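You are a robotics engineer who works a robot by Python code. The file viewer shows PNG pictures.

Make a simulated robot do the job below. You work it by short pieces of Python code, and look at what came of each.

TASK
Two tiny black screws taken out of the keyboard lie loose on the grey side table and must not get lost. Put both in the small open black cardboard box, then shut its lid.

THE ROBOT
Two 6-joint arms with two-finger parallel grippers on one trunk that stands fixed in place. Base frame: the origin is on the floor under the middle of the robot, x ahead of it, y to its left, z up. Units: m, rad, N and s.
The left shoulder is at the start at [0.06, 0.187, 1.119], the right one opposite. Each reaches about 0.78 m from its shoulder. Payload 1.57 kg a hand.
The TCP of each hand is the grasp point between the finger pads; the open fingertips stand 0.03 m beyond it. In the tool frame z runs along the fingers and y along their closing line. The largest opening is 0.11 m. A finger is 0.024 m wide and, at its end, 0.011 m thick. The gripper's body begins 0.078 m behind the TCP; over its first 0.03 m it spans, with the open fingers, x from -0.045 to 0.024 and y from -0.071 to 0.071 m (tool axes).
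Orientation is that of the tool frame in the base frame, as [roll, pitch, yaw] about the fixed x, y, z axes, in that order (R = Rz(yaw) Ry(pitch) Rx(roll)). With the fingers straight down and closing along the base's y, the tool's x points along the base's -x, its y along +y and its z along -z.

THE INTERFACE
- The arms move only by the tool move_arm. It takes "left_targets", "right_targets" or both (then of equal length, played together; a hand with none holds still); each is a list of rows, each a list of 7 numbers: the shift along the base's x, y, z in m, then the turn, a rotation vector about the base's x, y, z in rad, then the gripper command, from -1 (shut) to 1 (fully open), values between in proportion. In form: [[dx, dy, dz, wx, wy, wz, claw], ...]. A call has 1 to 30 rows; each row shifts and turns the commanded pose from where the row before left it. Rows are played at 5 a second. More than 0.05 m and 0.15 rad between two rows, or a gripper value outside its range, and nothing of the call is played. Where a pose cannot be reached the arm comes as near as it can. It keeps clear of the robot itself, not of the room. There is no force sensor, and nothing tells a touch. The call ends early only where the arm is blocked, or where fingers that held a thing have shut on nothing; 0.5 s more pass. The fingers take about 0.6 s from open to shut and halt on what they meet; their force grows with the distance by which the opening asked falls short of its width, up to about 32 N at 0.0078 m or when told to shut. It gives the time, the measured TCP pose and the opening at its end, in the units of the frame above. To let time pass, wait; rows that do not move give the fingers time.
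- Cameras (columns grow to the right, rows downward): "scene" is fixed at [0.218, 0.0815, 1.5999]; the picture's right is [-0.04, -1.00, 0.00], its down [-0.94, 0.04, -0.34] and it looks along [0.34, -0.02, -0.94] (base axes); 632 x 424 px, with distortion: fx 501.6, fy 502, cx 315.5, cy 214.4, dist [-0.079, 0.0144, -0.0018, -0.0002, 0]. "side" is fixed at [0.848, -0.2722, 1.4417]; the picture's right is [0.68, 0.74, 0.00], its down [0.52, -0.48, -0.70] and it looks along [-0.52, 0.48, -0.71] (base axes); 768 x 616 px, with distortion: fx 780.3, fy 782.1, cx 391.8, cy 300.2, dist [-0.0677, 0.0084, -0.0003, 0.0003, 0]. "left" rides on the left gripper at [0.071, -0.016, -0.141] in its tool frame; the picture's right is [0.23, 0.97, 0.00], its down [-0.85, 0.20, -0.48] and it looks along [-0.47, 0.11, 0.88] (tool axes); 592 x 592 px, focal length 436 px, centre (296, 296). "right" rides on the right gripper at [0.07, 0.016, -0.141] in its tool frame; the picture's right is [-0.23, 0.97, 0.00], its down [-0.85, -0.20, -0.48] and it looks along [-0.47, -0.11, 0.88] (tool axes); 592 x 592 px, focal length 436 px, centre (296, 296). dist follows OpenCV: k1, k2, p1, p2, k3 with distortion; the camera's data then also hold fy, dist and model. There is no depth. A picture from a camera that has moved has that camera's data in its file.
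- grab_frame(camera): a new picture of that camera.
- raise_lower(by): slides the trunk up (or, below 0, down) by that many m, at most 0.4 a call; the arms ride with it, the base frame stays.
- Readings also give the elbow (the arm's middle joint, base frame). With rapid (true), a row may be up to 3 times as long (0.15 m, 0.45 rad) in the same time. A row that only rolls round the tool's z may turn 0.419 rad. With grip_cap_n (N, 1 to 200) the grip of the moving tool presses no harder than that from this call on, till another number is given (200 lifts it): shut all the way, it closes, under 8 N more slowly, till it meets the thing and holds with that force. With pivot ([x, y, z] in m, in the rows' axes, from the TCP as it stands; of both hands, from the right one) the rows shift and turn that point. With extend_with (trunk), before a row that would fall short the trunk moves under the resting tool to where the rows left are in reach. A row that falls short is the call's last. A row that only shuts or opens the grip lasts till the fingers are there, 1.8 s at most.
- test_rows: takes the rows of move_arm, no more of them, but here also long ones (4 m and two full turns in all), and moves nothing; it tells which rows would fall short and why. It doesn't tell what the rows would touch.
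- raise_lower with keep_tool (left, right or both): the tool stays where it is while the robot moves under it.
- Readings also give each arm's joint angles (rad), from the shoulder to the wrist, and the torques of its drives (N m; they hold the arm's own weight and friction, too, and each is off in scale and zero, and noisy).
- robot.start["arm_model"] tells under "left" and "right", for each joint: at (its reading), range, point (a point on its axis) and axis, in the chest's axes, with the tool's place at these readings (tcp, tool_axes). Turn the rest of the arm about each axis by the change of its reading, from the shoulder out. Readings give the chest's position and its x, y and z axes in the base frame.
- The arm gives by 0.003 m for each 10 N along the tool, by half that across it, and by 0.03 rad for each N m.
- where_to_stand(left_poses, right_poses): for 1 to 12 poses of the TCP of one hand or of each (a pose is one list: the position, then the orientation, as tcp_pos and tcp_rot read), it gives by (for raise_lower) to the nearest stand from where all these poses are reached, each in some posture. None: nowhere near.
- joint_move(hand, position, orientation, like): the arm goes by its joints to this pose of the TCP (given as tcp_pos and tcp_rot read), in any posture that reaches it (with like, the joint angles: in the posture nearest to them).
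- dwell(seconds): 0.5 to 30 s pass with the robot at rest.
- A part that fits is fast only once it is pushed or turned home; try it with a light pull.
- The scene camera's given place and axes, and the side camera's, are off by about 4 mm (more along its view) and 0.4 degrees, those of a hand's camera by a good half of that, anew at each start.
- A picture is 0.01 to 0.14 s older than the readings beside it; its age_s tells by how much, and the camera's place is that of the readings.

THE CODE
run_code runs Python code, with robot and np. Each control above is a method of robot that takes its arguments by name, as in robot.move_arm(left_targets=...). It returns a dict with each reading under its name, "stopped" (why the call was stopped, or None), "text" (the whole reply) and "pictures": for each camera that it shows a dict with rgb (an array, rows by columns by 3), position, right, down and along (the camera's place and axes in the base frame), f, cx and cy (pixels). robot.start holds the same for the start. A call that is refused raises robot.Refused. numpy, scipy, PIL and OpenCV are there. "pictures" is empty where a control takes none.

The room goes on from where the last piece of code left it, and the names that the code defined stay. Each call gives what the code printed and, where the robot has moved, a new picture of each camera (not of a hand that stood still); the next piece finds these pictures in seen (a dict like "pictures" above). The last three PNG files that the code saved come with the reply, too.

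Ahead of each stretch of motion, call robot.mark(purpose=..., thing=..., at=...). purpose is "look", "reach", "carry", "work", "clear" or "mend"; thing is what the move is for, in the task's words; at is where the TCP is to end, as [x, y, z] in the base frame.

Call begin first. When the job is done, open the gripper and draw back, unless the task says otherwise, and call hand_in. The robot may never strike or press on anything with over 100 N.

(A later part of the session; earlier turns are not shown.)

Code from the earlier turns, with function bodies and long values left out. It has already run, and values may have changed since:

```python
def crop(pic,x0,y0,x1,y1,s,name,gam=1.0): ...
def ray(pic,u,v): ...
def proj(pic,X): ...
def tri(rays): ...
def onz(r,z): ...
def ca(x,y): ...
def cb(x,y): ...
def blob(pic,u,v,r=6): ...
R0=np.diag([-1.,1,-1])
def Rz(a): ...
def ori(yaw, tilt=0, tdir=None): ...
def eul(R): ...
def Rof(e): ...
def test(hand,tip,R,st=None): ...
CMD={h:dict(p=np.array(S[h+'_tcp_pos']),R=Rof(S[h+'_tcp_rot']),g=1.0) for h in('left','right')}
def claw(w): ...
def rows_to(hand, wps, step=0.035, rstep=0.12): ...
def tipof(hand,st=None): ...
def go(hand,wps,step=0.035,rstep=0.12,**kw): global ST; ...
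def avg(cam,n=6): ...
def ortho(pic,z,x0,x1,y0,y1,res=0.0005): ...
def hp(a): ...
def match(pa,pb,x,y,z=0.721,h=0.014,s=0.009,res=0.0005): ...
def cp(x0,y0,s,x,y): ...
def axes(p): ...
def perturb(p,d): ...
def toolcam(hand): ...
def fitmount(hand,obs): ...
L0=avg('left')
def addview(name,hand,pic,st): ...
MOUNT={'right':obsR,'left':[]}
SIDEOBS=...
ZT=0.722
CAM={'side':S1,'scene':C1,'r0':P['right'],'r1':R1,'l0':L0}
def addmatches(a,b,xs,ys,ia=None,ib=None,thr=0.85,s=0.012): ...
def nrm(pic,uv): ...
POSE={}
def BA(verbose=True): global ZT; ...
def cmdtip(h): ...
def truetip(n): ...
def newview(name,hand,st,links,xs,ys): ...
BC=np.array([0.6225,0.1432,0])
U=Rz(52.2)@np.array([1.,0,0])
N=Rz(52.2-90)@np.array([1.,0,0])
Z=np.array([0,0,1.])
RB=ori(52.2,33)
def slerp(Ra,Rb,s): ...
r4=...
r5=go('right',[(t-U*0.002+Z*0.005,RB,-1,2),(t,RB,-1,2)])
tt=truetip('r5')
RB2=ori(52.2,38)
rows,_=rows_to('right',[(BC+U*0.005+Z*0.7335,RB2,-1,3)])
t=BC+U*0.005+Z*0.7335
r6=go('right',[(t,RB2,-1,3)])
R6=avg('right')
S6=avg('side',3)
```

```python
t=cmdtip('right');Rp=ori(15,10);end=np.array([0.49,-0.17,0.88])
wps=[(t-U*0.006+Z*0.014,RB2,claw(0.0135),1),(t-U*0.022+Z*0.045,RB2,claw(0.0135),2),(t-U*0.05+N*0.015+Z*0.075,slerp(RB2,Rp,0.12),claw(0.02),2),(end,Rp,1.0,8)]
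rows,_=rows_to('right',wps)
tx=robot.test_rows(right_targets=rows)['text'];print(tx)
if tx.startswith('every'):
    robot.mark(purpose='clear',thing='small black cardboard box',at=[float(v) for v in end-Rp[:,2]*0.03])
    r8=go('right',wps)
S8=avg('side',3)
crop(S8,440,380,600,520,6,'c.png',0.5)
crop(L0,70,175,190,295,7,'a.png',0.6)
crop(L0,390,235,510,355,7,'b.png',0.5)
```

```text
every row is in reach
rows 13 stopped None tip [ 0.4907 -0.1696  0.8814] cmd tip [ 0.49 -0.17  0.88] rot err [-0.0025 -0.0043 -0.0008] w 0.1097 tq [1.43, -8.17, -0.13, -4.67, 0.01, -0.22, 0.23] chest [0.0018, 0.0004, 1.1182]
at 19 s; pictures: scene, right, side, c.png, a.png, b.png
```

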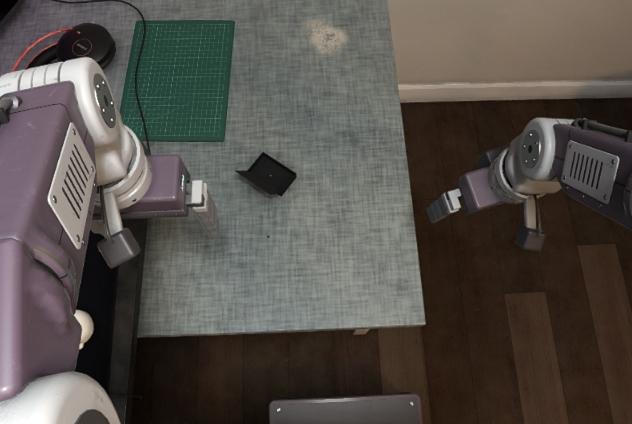

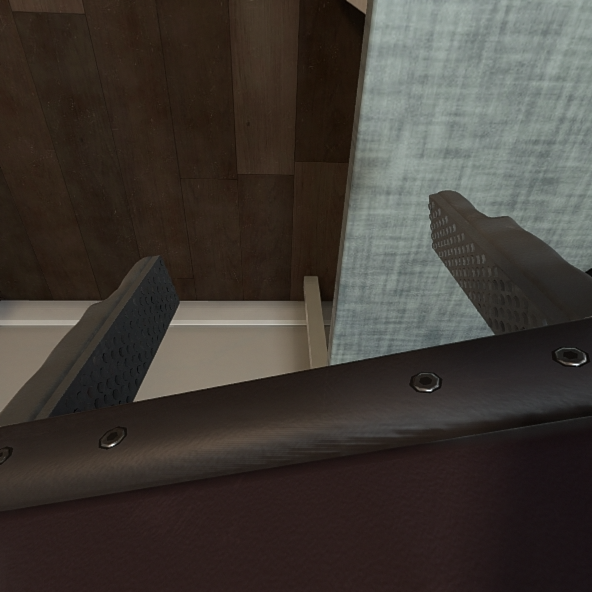

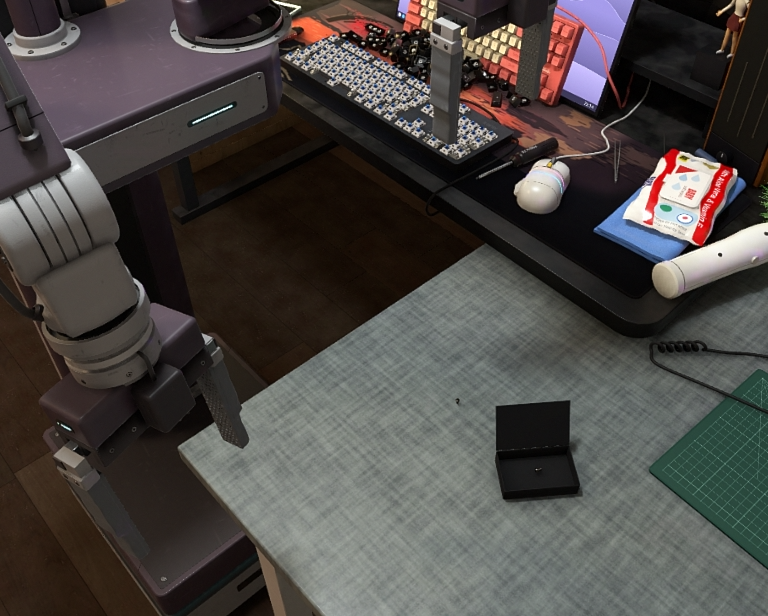

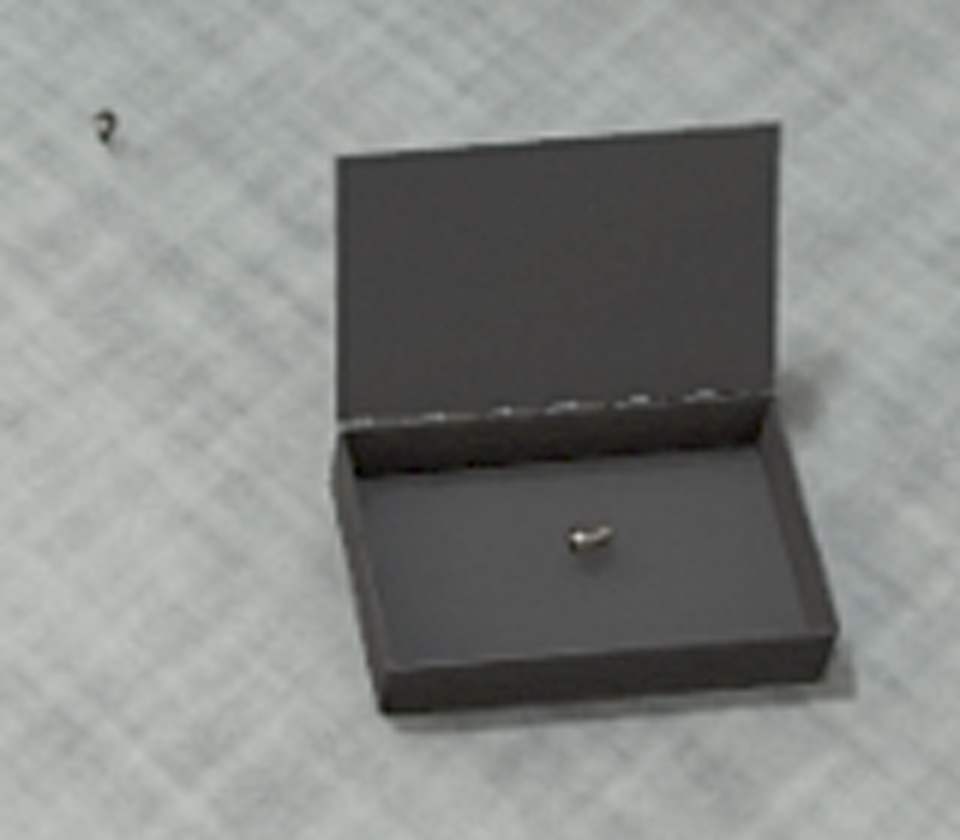

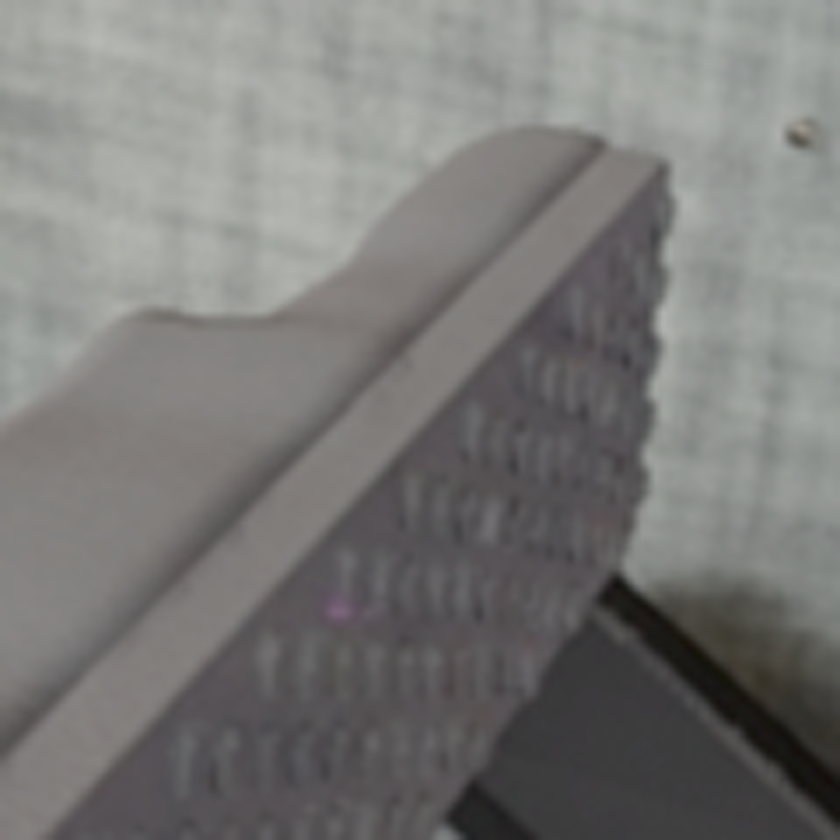

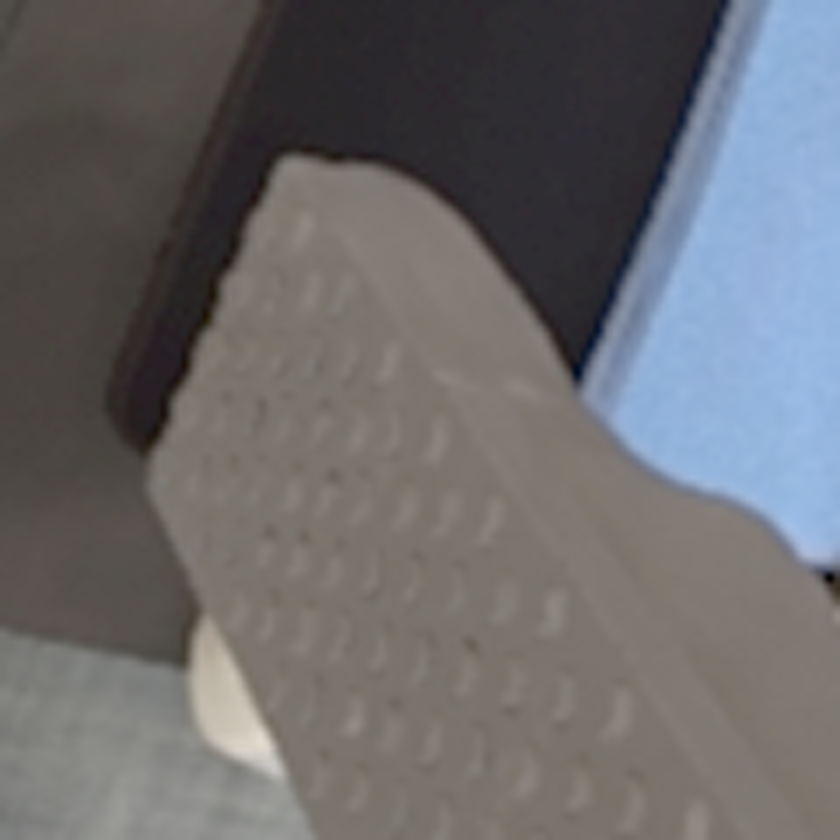

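```python
SA=np.array([0.4997,0.1506,0.729]);RL=ori(-37.8)
wps=[([0.494,0.158,0.84],slerp(R0,RL,0.85),claw(0.04)),([SA[0],SA[1],0.77],RL,claw(0.024),3)]
rows,_=rows_to('left',wps+[([SA[0],SA[1],0.723],RL,claw(0.016))])
tx=robot.test_rows(left_targets=rows)['text'];print(tx)
if tx.startswith('every'):
    robot.mark(purpose='reach',thing='second tiny black screw',at=[0.4997,0.1506,0.754])
    l1=go('left',wps)
    MOUNT['left']=[(1,-1,0.11,cp(70,175,7,667,160),.4),(-1,-1,0.11,cp(70,175,7,634,545),1.5),(1,1,0.11,cp(390,235,7,284,153),.5),(-1,1,0.11,cp(390,235,7,146,487),.8)]
    L1=newview('l1','left',l1,['side','l0'],np.arange(0.37,0.6,0.02),np.arange(0.04,0.3,0.02))
    SL1=avg('side')
    crop(L1,232,190,362,320,7,'a.png',0.7)
    crop(SL1,420,345,500,425,10,'c.png',0.7)
```

```text
every row is in reach
rows 10 stopped None tip [0.5006 0.1477 0.7717] cmd tip [0.4997 0.1506 0.77  ] rot err [0.0037 0.0022 0.0031] w 0.024 tq [-0.04, -14.68, 0.08, -2.44, -0.01, 0.04, 0.05] chest [0.003, -0.0, 1.1186]
side l1 43
l0 l1 48
table 0.721787886043908 pad [ 0.0009 -0.0003]
r0 tip [ 0.4739 -0.1457  0.9272] above table 0.2054 +- 0.0006 z axis [-0.0012 -0.0004 -1.    ]
r1 tip [ 0.5003 -0.0517  0.7755] above table 0.0537 +- 0.0003 z axis [ 0.0032  0.0001 -1.    ]
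l0 tip [0.4177 0.2544 1.0212] above table 0.2994 +- 0.0009 z axis [-0.0023  0.0023 -1.    ]
r2 tip [ 0.5027 -0.0526  0.724 ] above table 0.0022 +- 0.0003 z axis [-0.0024 -0.0016 -1.    ]
r4 tip [0.6247 0.1454 0.7592] above table 0.0374 +- 0.0005 z axis [ 0.3372  0.4289 -0.8381]
r5 tip [0.6264 0.1471 0.7454] above table 0.0236 +- 0.0005 z axis [ 0.3332  0.4316 -0.8382]
l1 tip [0.5009 0.1477 0.7722] above table 0.0504 +- 0.0005 z axis [-0.0012  0.0036 -1.    ]
at 22 s; pictures: scene, left, side, a.png, c.png
```

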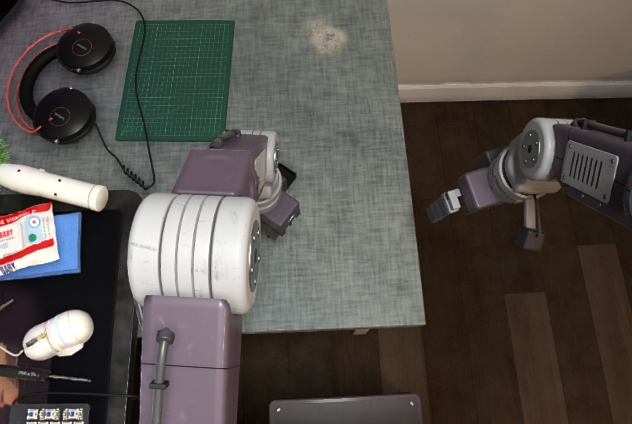

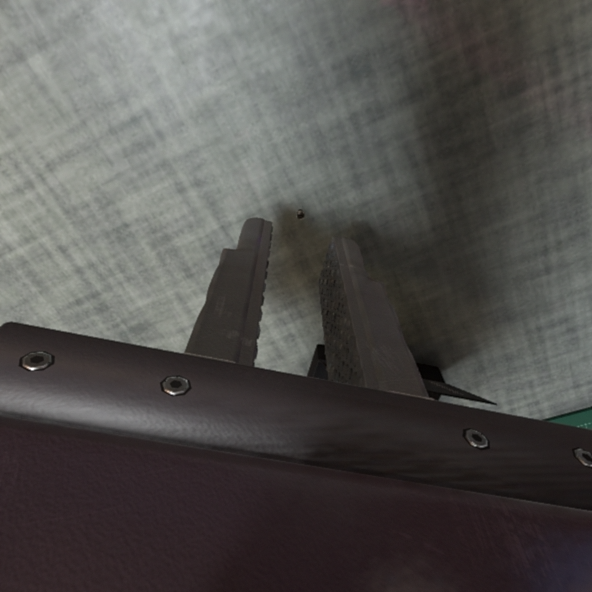

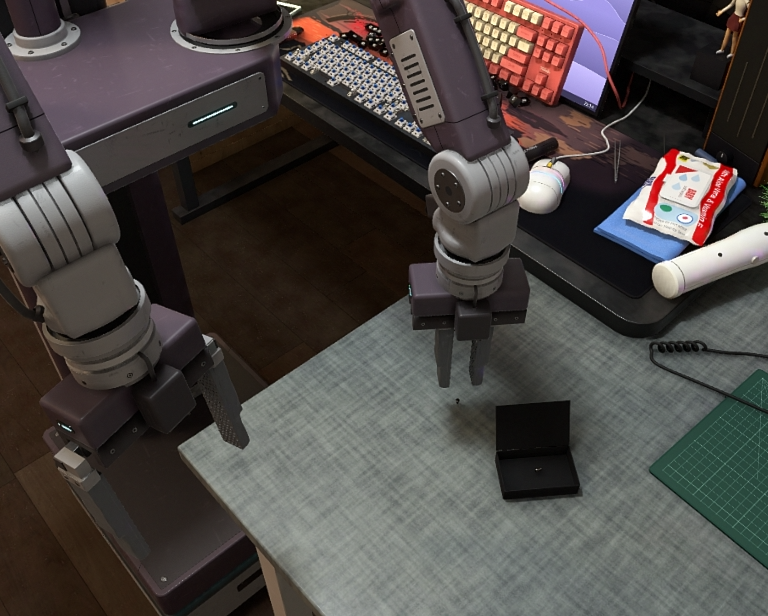

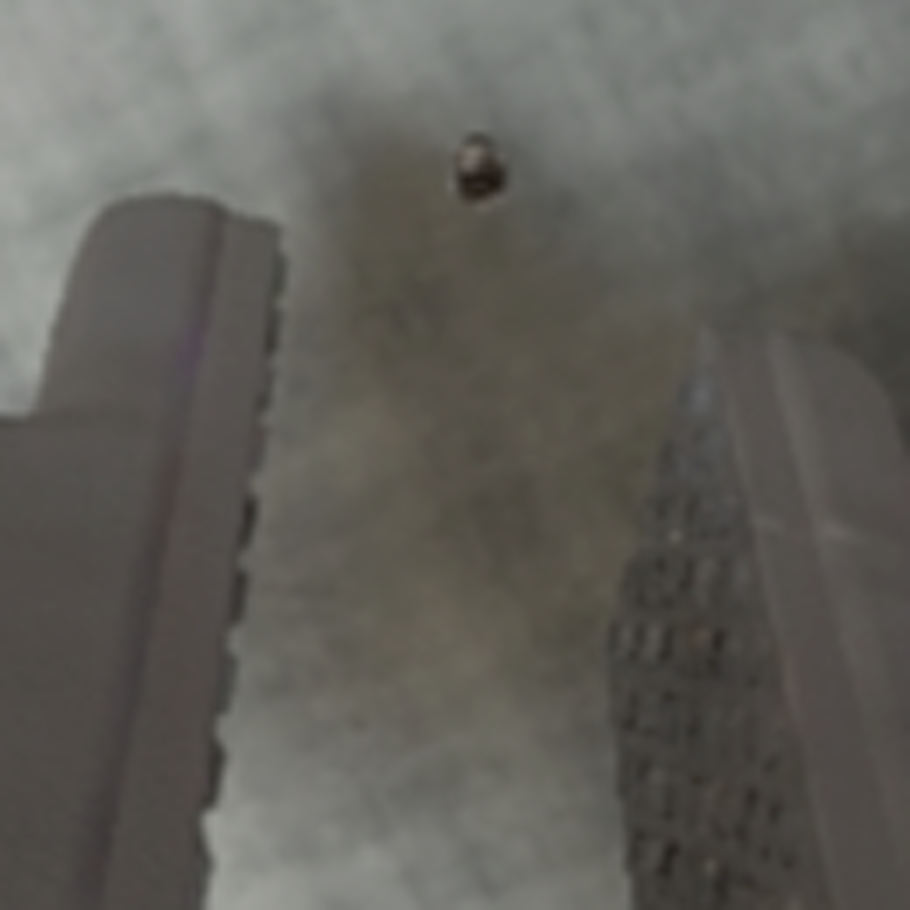

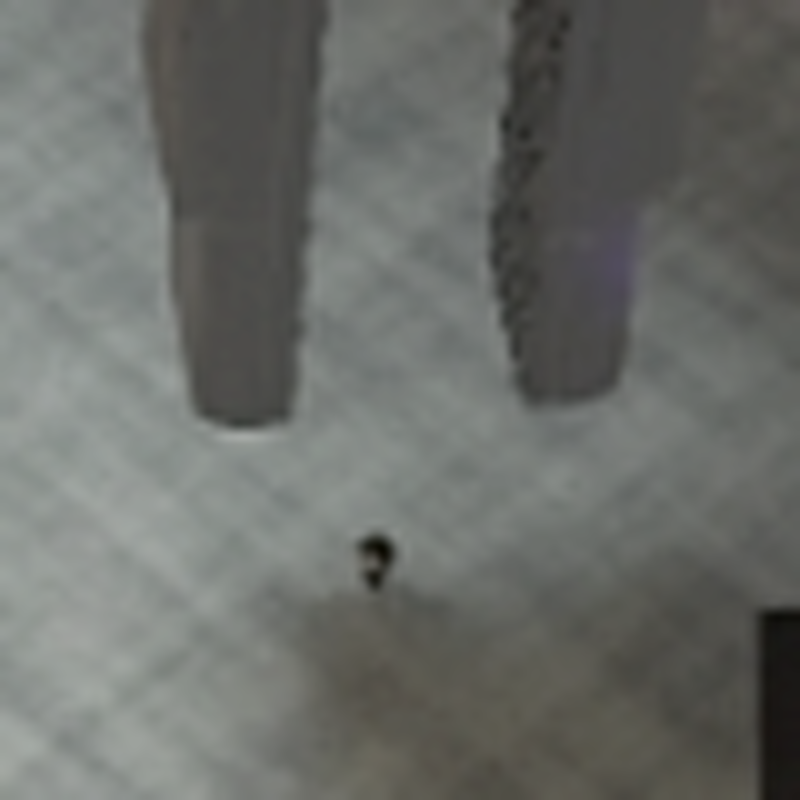

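```python
MOUNT['left']+=[(1,-1,0.024,cp(232,190,7,279,224),.4),(1,1,0.024,cp(232,190,7,708,324),.7)]
SIDEOBS+=[('l1',-1,-1,0.024,cp(420,345,10,290,425),.5),('l1',-1,1,0.024,cp(420,345,10,524,408),.5)]
BA()
SA,e=tri([ray(CAM['l1'],*cp(232,190,7,481,174)),ray(CAM['side'],*cp(420,345,10,374,552))]);print(SA,e)
print(onz(ray(CAM['l1'],*cp(232,190,7,478,146)),ZT),onz(ray(CAM['side'],*cp(420,345,10,374,580)),ZT))
print(cmdtip('left')-truetip('l1'))
```

```text
match rms 0.48470016384606673 corner res [-0.9 -0.9  1.8  2.5  1.1  0.8 -0.2 -1.1 -1.2 -0.2 -0.1  0.  -0.2 -0.7
  0.1  0.4 -0.1 -1.2  0.2  1.3  0.5 -0.8 -0.2 -0.3 -0.4 -1.  -0.3  0.2
  0.3  0.9  0.2 -0.9 -0.3  0.2  0.2 -0.4  0.5  0.1 -0.1  0.2 -0.1  0.2] priors [ 0.3 -0.3  0.3 -0.1 -0.  -0.2  0.3 -0.  -0.5 -0.7  0.   0.1 -0.4  0.1
  1.1 -0.2 -0.2 -0.1  0.1 -0.3  0.4 -1.2 -0.4 -0.4 -0.   0.9 -0.4  0.4
 -0.4 -0.  -0.3 -0.3 -0.3 -0.3  0.6 -0.5  0.2  0.3 -0.   0.6  0.1  0.1
  0.5 -0.2  0.7 -0.4  0.7  0.9 -0.   0.1  0.1  1.3  0.1 -0.8 -0.3 -0.5
 -0.4 -1.9 -1.   0.   0.4  0.7  0.4  0.2  0.1  0.5 -0.1 -0.3 -0. ]
table 0.7217289960585931 pad [ 0.0009 -0.0004]
r0 tip [ 0.4739 -0.1457  0.9272] above table 0.2055 +- 0.0006 z axis [-0.0012 -0.0004 -1.    ]
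r1 tip [ 0.5003 -0.0517  0.7755] above table 0.0537 +- 0.0003 z axis [ 0.0032  0.0001 -1.    ]
l0 tip [0.4176 0.2544 1.0213] above table 0.2995 +- 0.0008 z axis [-0.0023  0.0021 -1.    ]
r2 tip [ 0.5027 -0.0527  0.724 ] above table 0.0022 +- 0.0003 z axis [-0.0024 -0.0016 -1.    ]
r4 tip [0.6247 0.1454 0.7592] above table 0.0374 +- 0.0005 z axis [ 0.3372  0.4289 -0.8381]
r5 tip [0.6264 0.1471 0.7454] above table 0.0237 +- 0.0005 z axis [ 0.3332  0.4317 -0.8382]
l1 tip [0.5009 0.1478 0.7723] above table 0.0505 +- 0.0004 z axis [-0.0013  0.0035 -1.    ]
[0.4991 0.1511 0.7284] [0.0002, 0.0002]
[0.4992 0.1511 0.7217] [0.4985 0.152  0.7217]
[-0.0012  0.0028 -0.0023]
at 22 s; pictures: none, as the robot has not moved
```

```python
off=cmdtip('left')-truetip('l1')
t=np.array([SA[0],SA[1],ZT+0.002])+off
l2=go('left',[(t+[0,0,0.012],RL,claw(0.016),3),(t,RL,claw(0.016),3)])
L2=newview('l2','left',l2,['side','l1'],np.arange(0.37,0.6,0.02),np.arange(0.04,0.3,0.02))
SL2=avg('side')
crop(L2,232,200,362,330,7,'a.png',0.6)
crop(SL2,420,355,500,435,10,'c.png',0.6)
print(proj(CAM['l2'],SA),POSE['l2'][1].T@(SA-truetip('l2')))
```

```text
rows 6 stopped None tip [0.4966 0.1524 0.7208] cmd tip [0.4979 0.1539 0.7215] rot err [ 0.0024 -0.0044  0.0031] w 0.016 tq [-0.2, -14.86, -0.02, -2.24, -0.07, -0.01, 0.11] chest [0.0027, -0.0001, 1.1185]
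side l2 28
l1 l2 29
table 0.7214872211255831 pad [ 0.0009 -0.0004]
r0 tip [ 0.4739 -0.1458  0.9271] above table 0.2056 +- 0.0006 z axis [-0.0013 -0.0004 -1.    ]
r1 tip [ 0.5002 -0.0517  0.7753] above table 0.0538 +- 0.0003 z axis [ 0.0032  0.0001 -1.    ]
l0 tip [0.4176 0.2545 1.0211] above table 0.2996 +- 0.0008 z axis [-0.0024  0.002  -1.    ]
r2 tip [ 0.5026 -0.0527  0.7238] above table 0.0023 +- 0.0003 z axis [-0.0024 -0.0017 -1.    ]
r4 tip [0.6247 0.1455 0.759 ] above table 0.0375 +- 0.0005 z axis [ 0.3371  0.4289 -0.8381]
r5 tip [0.6263 0.1472 0.7452] above table 0.0237 +- 0.0005 z axis [ 0.3332  0.4317 -0.8382]
l1 tip [0.5008 0.1478 0.772 ] above table 0.0505 +- 0.0004 z axis [-0.0014  0.0033 -1.    ]
l2 tip [0.497  0.1523 0.7221] above table 0.0006 +- 0.0003 z axis [ 0.0048  0.0028 -1.    ]
[[295.0182 265.3883]] [-0.0024  0.0003 -0.0063]
at 24 s; pictures: scene, left, side, a.png, c.png
```

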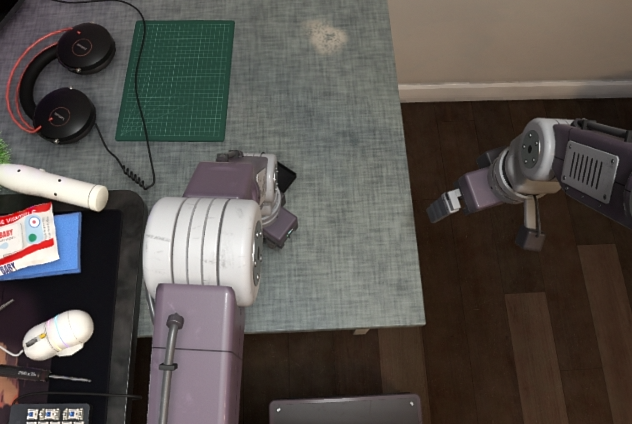

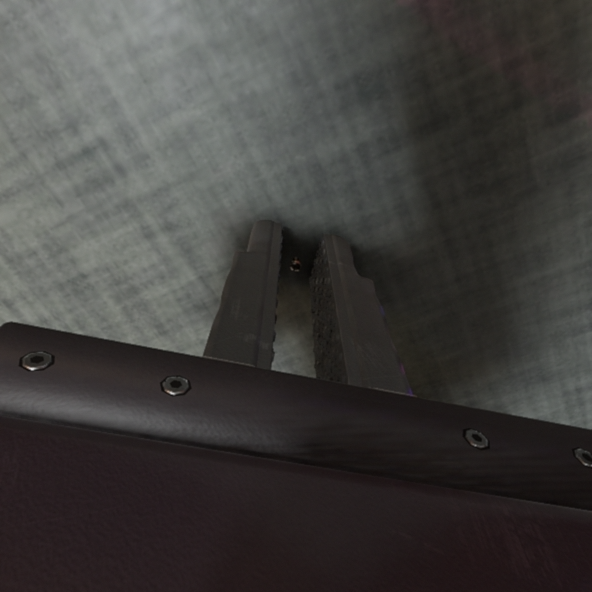

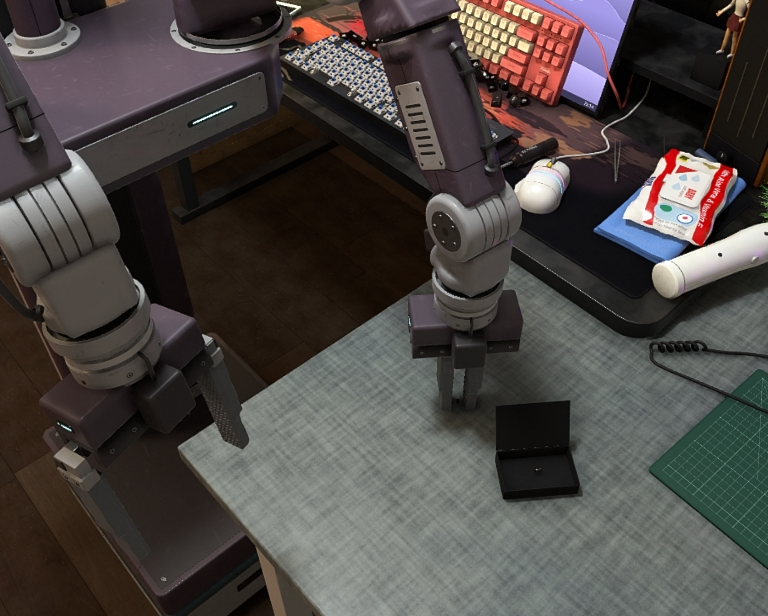

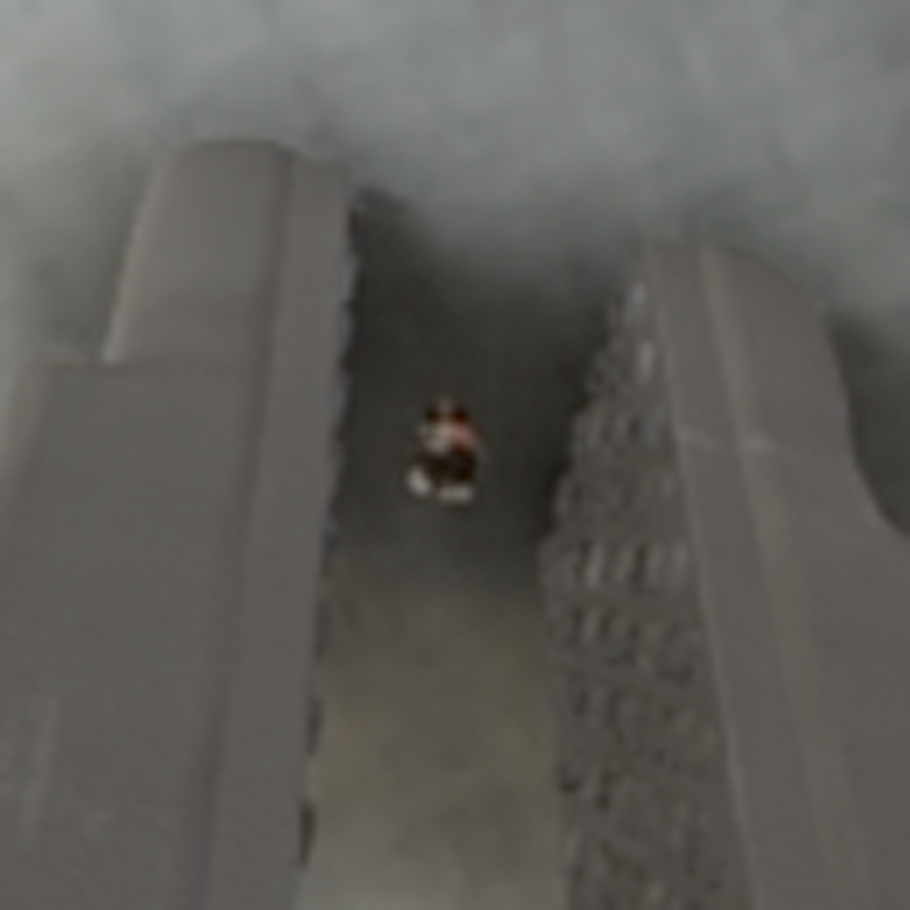

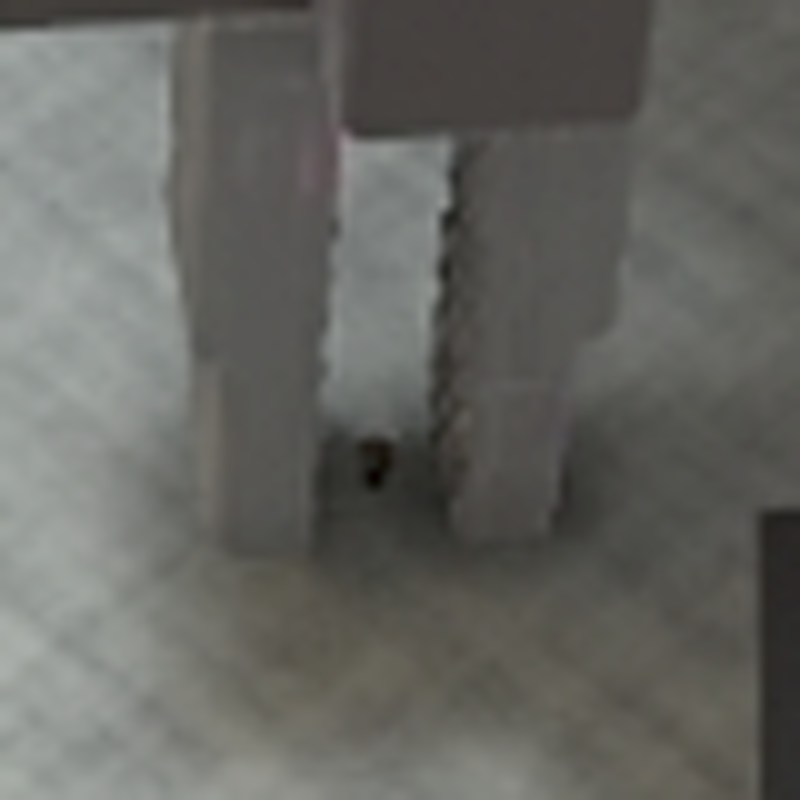

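```python
l3=go('left',[(cmdtip('left'),RL,-1,1)],grip_cap_n=7)
L3=avg('left',3);SL3=avg('side',3)
crop(L3,232,200,362,330,7,'a.png',0.6)
crop(SL3,440,380,600,520,6,'c.png',0.5)
def un(X): return np.array([(X-BC)@U,(X-BC)@N,X[2]])
def W(u,n,z): return BC+U*u+N*n+Z*z
print(un(onz(ray(CAM['side'],*ca(590,538)),0.725)),un(SA))
```

```text
rows 1 stopped None tip [0.4969 0.1519 0.7235] cmd tip [0.4979 0.1539 0.7215] rot err [ 0.0005 -0.0004  0.0021] w 0.0032 tq [-0.19, -14.37, -0.03, -2.35, -0.02, 0.02, 0.05] chest [0.0027, -0.0001, 1.1186]
[ 0.0041 -0.005   0.725 ] [-0.0694 -0.1023  0.7284]
at 25 s; pictures: scene, left, side, a.png, c.png
```

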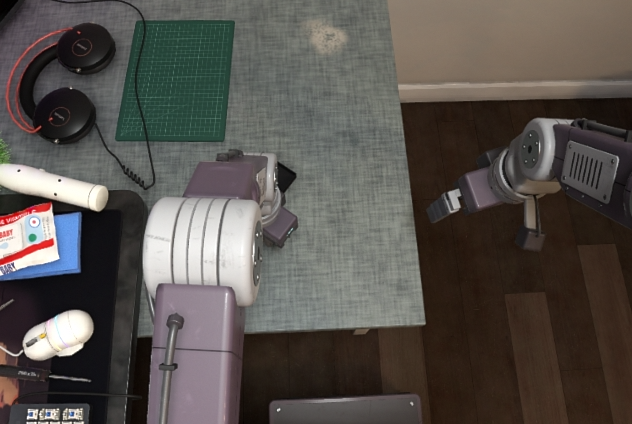

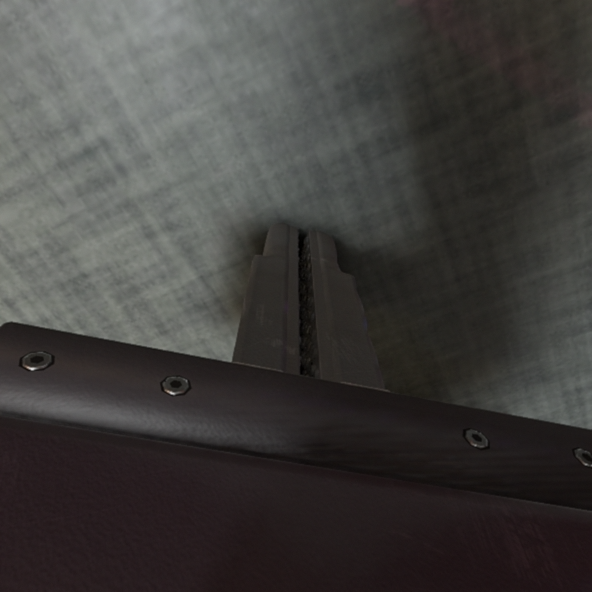

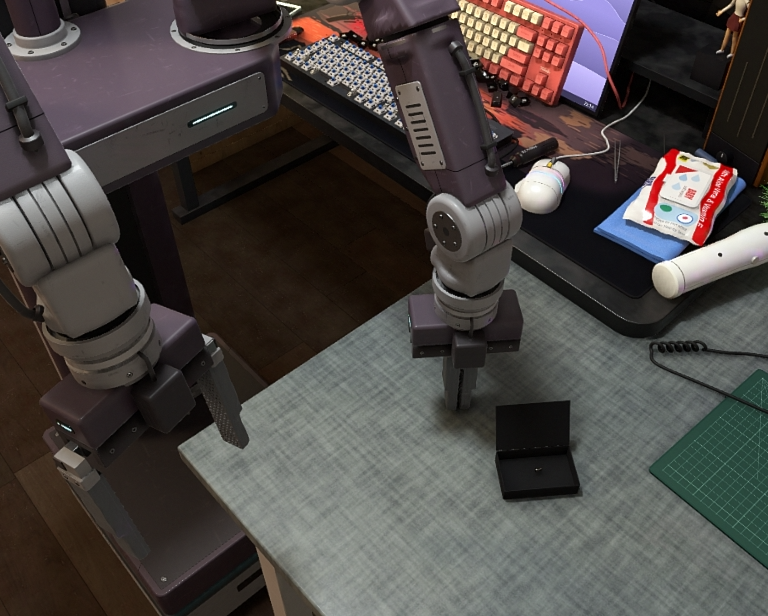

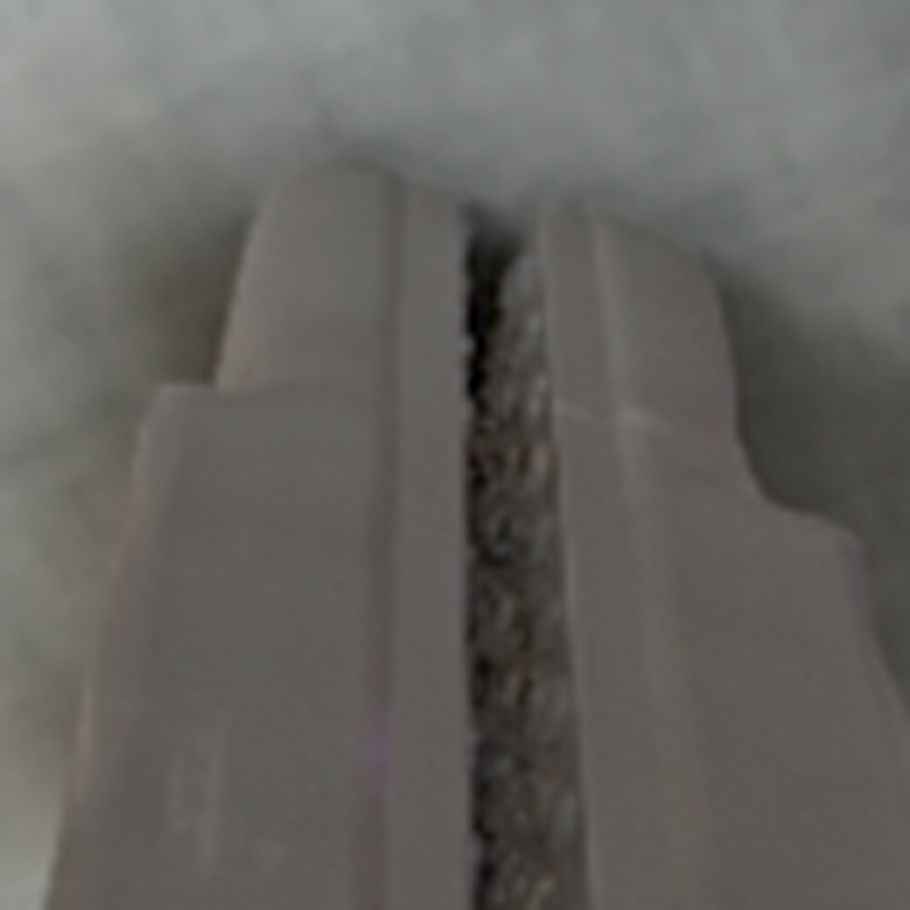

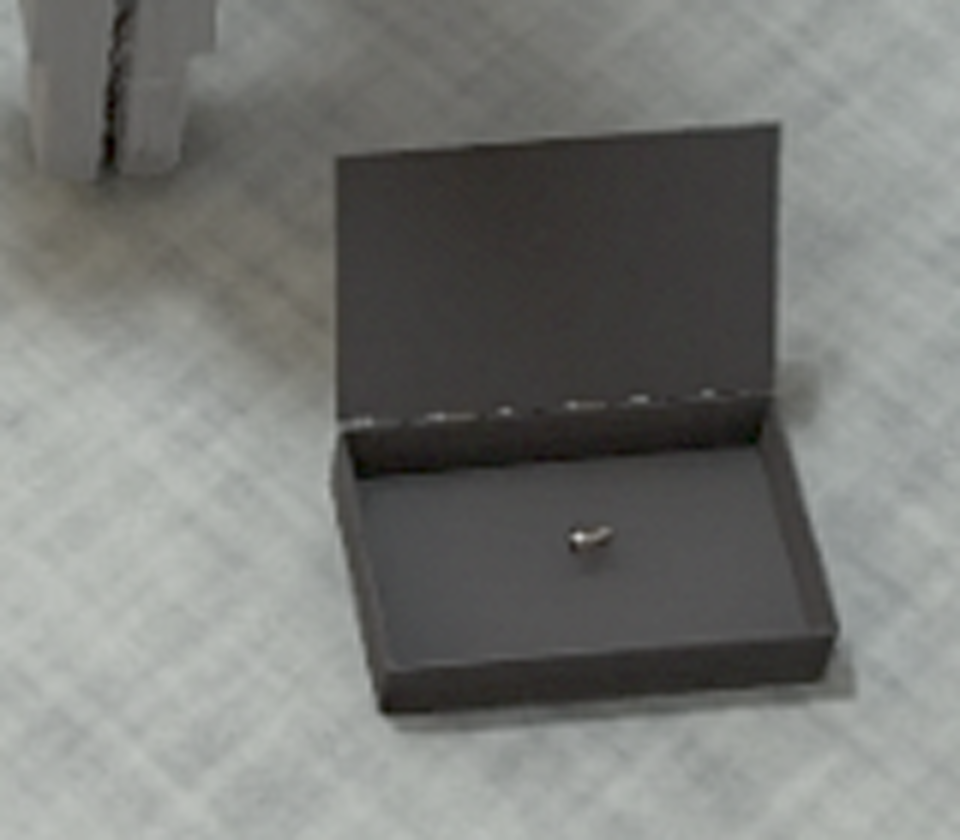

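```python
RLB=ori(-37.8,15);t0=cmdtip('left');off=cmdtip('left')-truetip('l2')
wps=[(t0+Z*0.012,RL,-1,1),(W(-0.066,-0.101,0.765),slerp(RL,RLB,.1),-1,1),(W(-0.059,-0.090,0.795),slerp(RL,RLB,.3),-1,1),(W(-0.046,-0.068,0.812),slerp(RL,RLB,.5),-1,1),(W(-0.032,-0.042,0.815),slerp(RL,RLB,.7),-1,1),(W(-0.021,-0.018,0.806),slerp(RL,RLB,.9),-1,1),(W(-0.015,-0.004,0.785)+off,RLB,-1,1),(W(-0.014,0.002,0.755)+off,RLB,-1,2)]
rows,_=rows_to('left',wps+[(W(-0.012,0.006,0.728),RLB,-1,2)])
tx=robot.test_rows(left_targets=rows)['text'];print(tx)
if tx.startswith('every'):
    robot.mark(purpose='carry',thing='second tiny black screw',at=[float(v) for v in W(-0.014,0.003,0.7315)-RLB[:,2]*0.03])
    l4=go('left',wps);print([k for k in l4 if 'reach' in k])
    L4=newview('l4','left',l4,['side','l1'],np.arange(0.41,0.7,0.02),np.arange(0.02,0.32,0.02))
    print(un(truetip('l4')))
    SL4=avg('side',3)
    crop(L4,150,120,450,370,3,'a.png',0.6)
    crop(SL4,440,380,600,520,6,'c.png',0.5)
```

```text
every row is in reach
rows 9 stopped None tip [0.6159 0.1317 0.7556] cmd tip [0.6164 0.1325 0.7544] rot err [-0.0001 -0.0027  0.0006] w 0.0038 tq [-0.24, -16.55, 0.15, -3.94, 0.07, -0.09, 0.12] chest [0.003, -0.0, 1.1186]
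[]
side l4 19
l1 l4 0
table 0.7214690905110266 pad [ 0.0009 -0.0004]
r0 tip [ 0.4739 -0.1458  0.9271] above table 0.2056 +- 0.0006 z axis [-0.0012 -0.0004 -1.    ]
r1 tip [ 0.5003 -0.0518  0.7753] above table 0.0538 +- 0.0003 z axis [ 0.0032  0.0001 -1.    ]
l0 tip [0.4176 0.2545 1.0211] above table 0.2997 +- 0.0007 z axis [-0.0022  0.0017 -1.    ]
r2 tip [ 0.5027 -0.0527  0.7237] above table 0.0023 +- 0.0003 z axis [-0.0024 -0.0017 -1.    ]
r4 tip [0.6247 0.1454 0.759 ] above table 0.0375 +- 0.0005 z axis [ 0.3371  0.4289 -0.8381]
r5 tip [0.6264 0.1471 0.7452] above table 0.0237 +- 0.0005 z axis [ 0.3332  0.4317 -0.8383]
l1 tip [0.5009 0.1478 0.772 ] above table 0.0505 +- 0.0004 z axis [-0.0013  0.003  -1.    ]
l2 tip [0.4971 0.1523 0.722 ] above table 0.0006 +- 0.0003 z axis [ 0.0048  0.0026 -1.    ]
l4 tip [0.6153 0.1319 0.7557] above table 0.0342 +- 0.0004 z axis [ 0.2072 -0.1575 -0.9655]
[-0.0133  0.0012  0.7557]
at 27 s; pictures: scene, left, side, a.png, c.png
```

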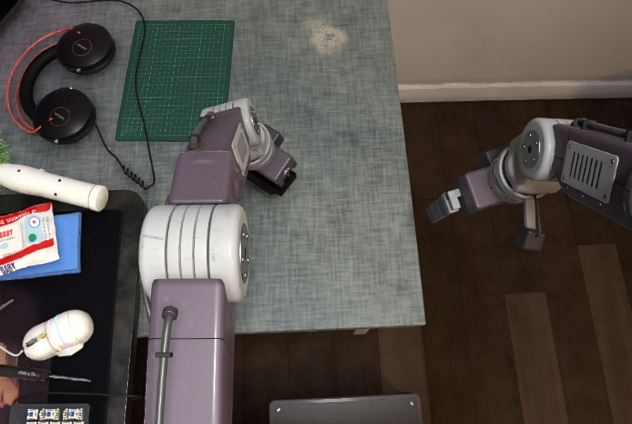

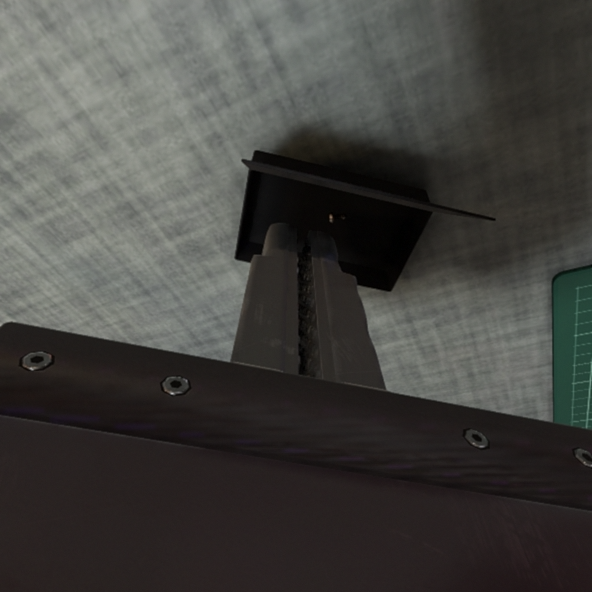

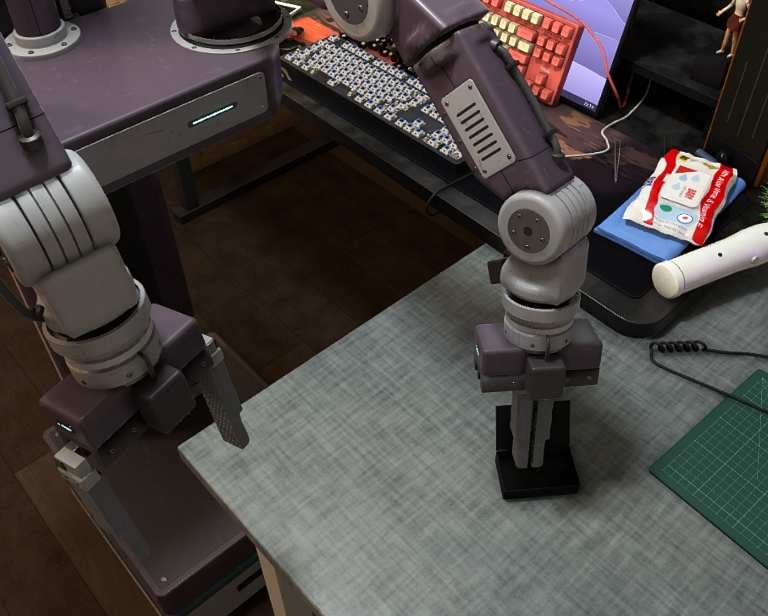

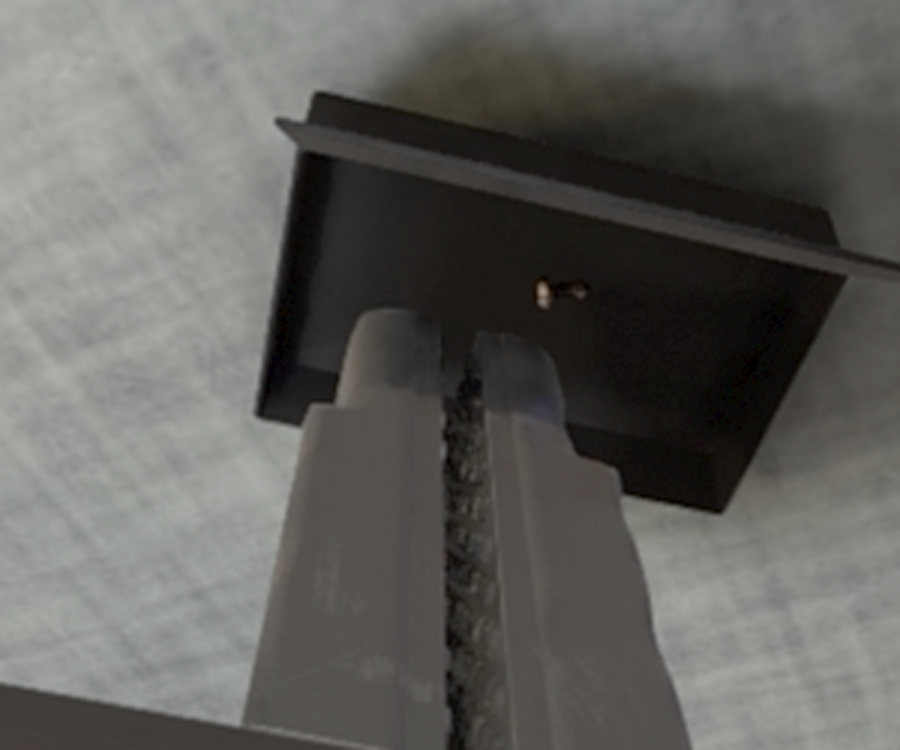

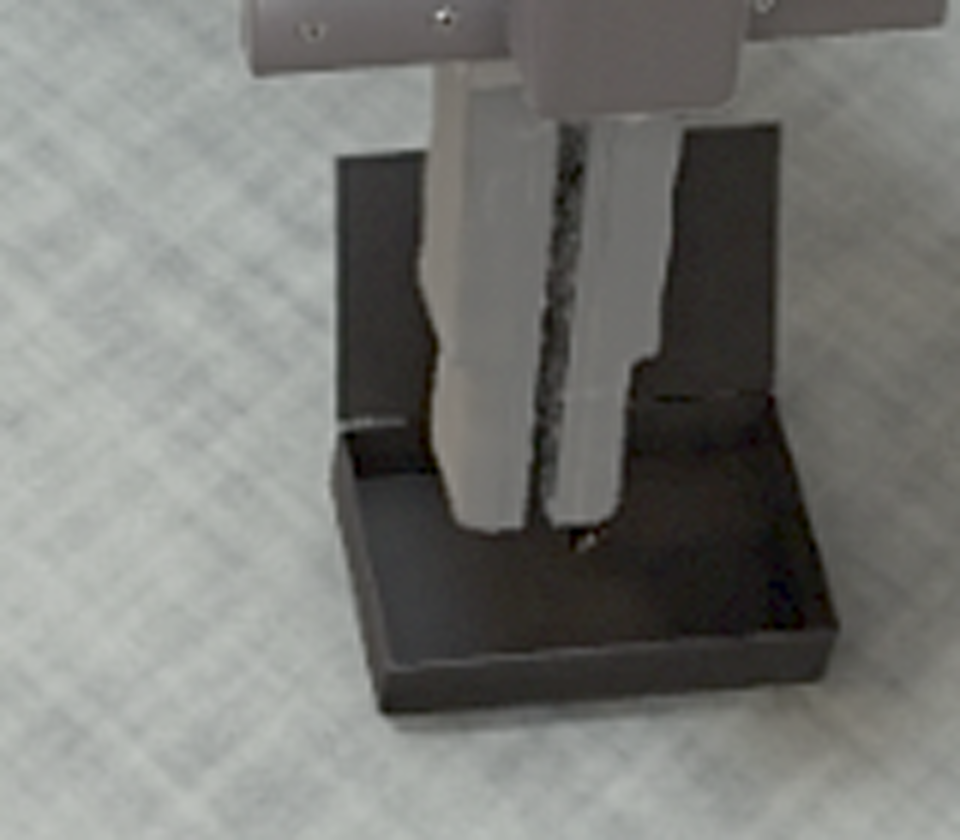

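```python
off=cmdtip('left')-truetip('l4')
t=W(-0.015,0.002,0.7315)+off
l5=go('left',[(t+Z*0.005,RLB,-1,2),(t,RLB,-1,1)])
q=un(tipof('left'));print(q,[k for k in l5 if 'reach' in k])
if l5['stopped'] is None and abs(q[0]+0.015)<0.004 and q[2]<0.736:
    robot.mark(purpose='clear',thing='second tiny black screw',at=[float(v) for v in CMD['left']['p']])
    l6=go('left',[(t,RLB,claw(0.0135),1)])
L6=avg('left',1);SL6=avg('side',1)
crop(L6,200,150,400,350,5,'a.png',0.45)
crop(SL6,440,380,600,520,6,'c.png',0.5)
```

```text
rows 3 stopped None tip [0.6148 0.1284 0.7302] cmd tip [0.6159 0.1307 0.7303] rot err [ 0.0011 -0.0011  0.0006] w 0.0038 tq [-0.63, -15.93, 0.05, -3.56, 0.06, -0.27, 0.1] chest [0.0029, -0.0, 1.1186]
[-0.0165  0.003   0.7302] []
rows 1 stopped None tip [0.6149 0.1283 0.73  ] cmd tip [0.6159 0.1307 0.7303] rot err [ 0.0011 -0.0011  0.0006] w 0.0136 tq [-0.11, -15.89, -0.06, -3.57, 0.12, -0.18, 0.05] chest [0.0029, -0.0, 1.1186]
at 29 s; pictures: scene, left, side, a.png, c.png
```

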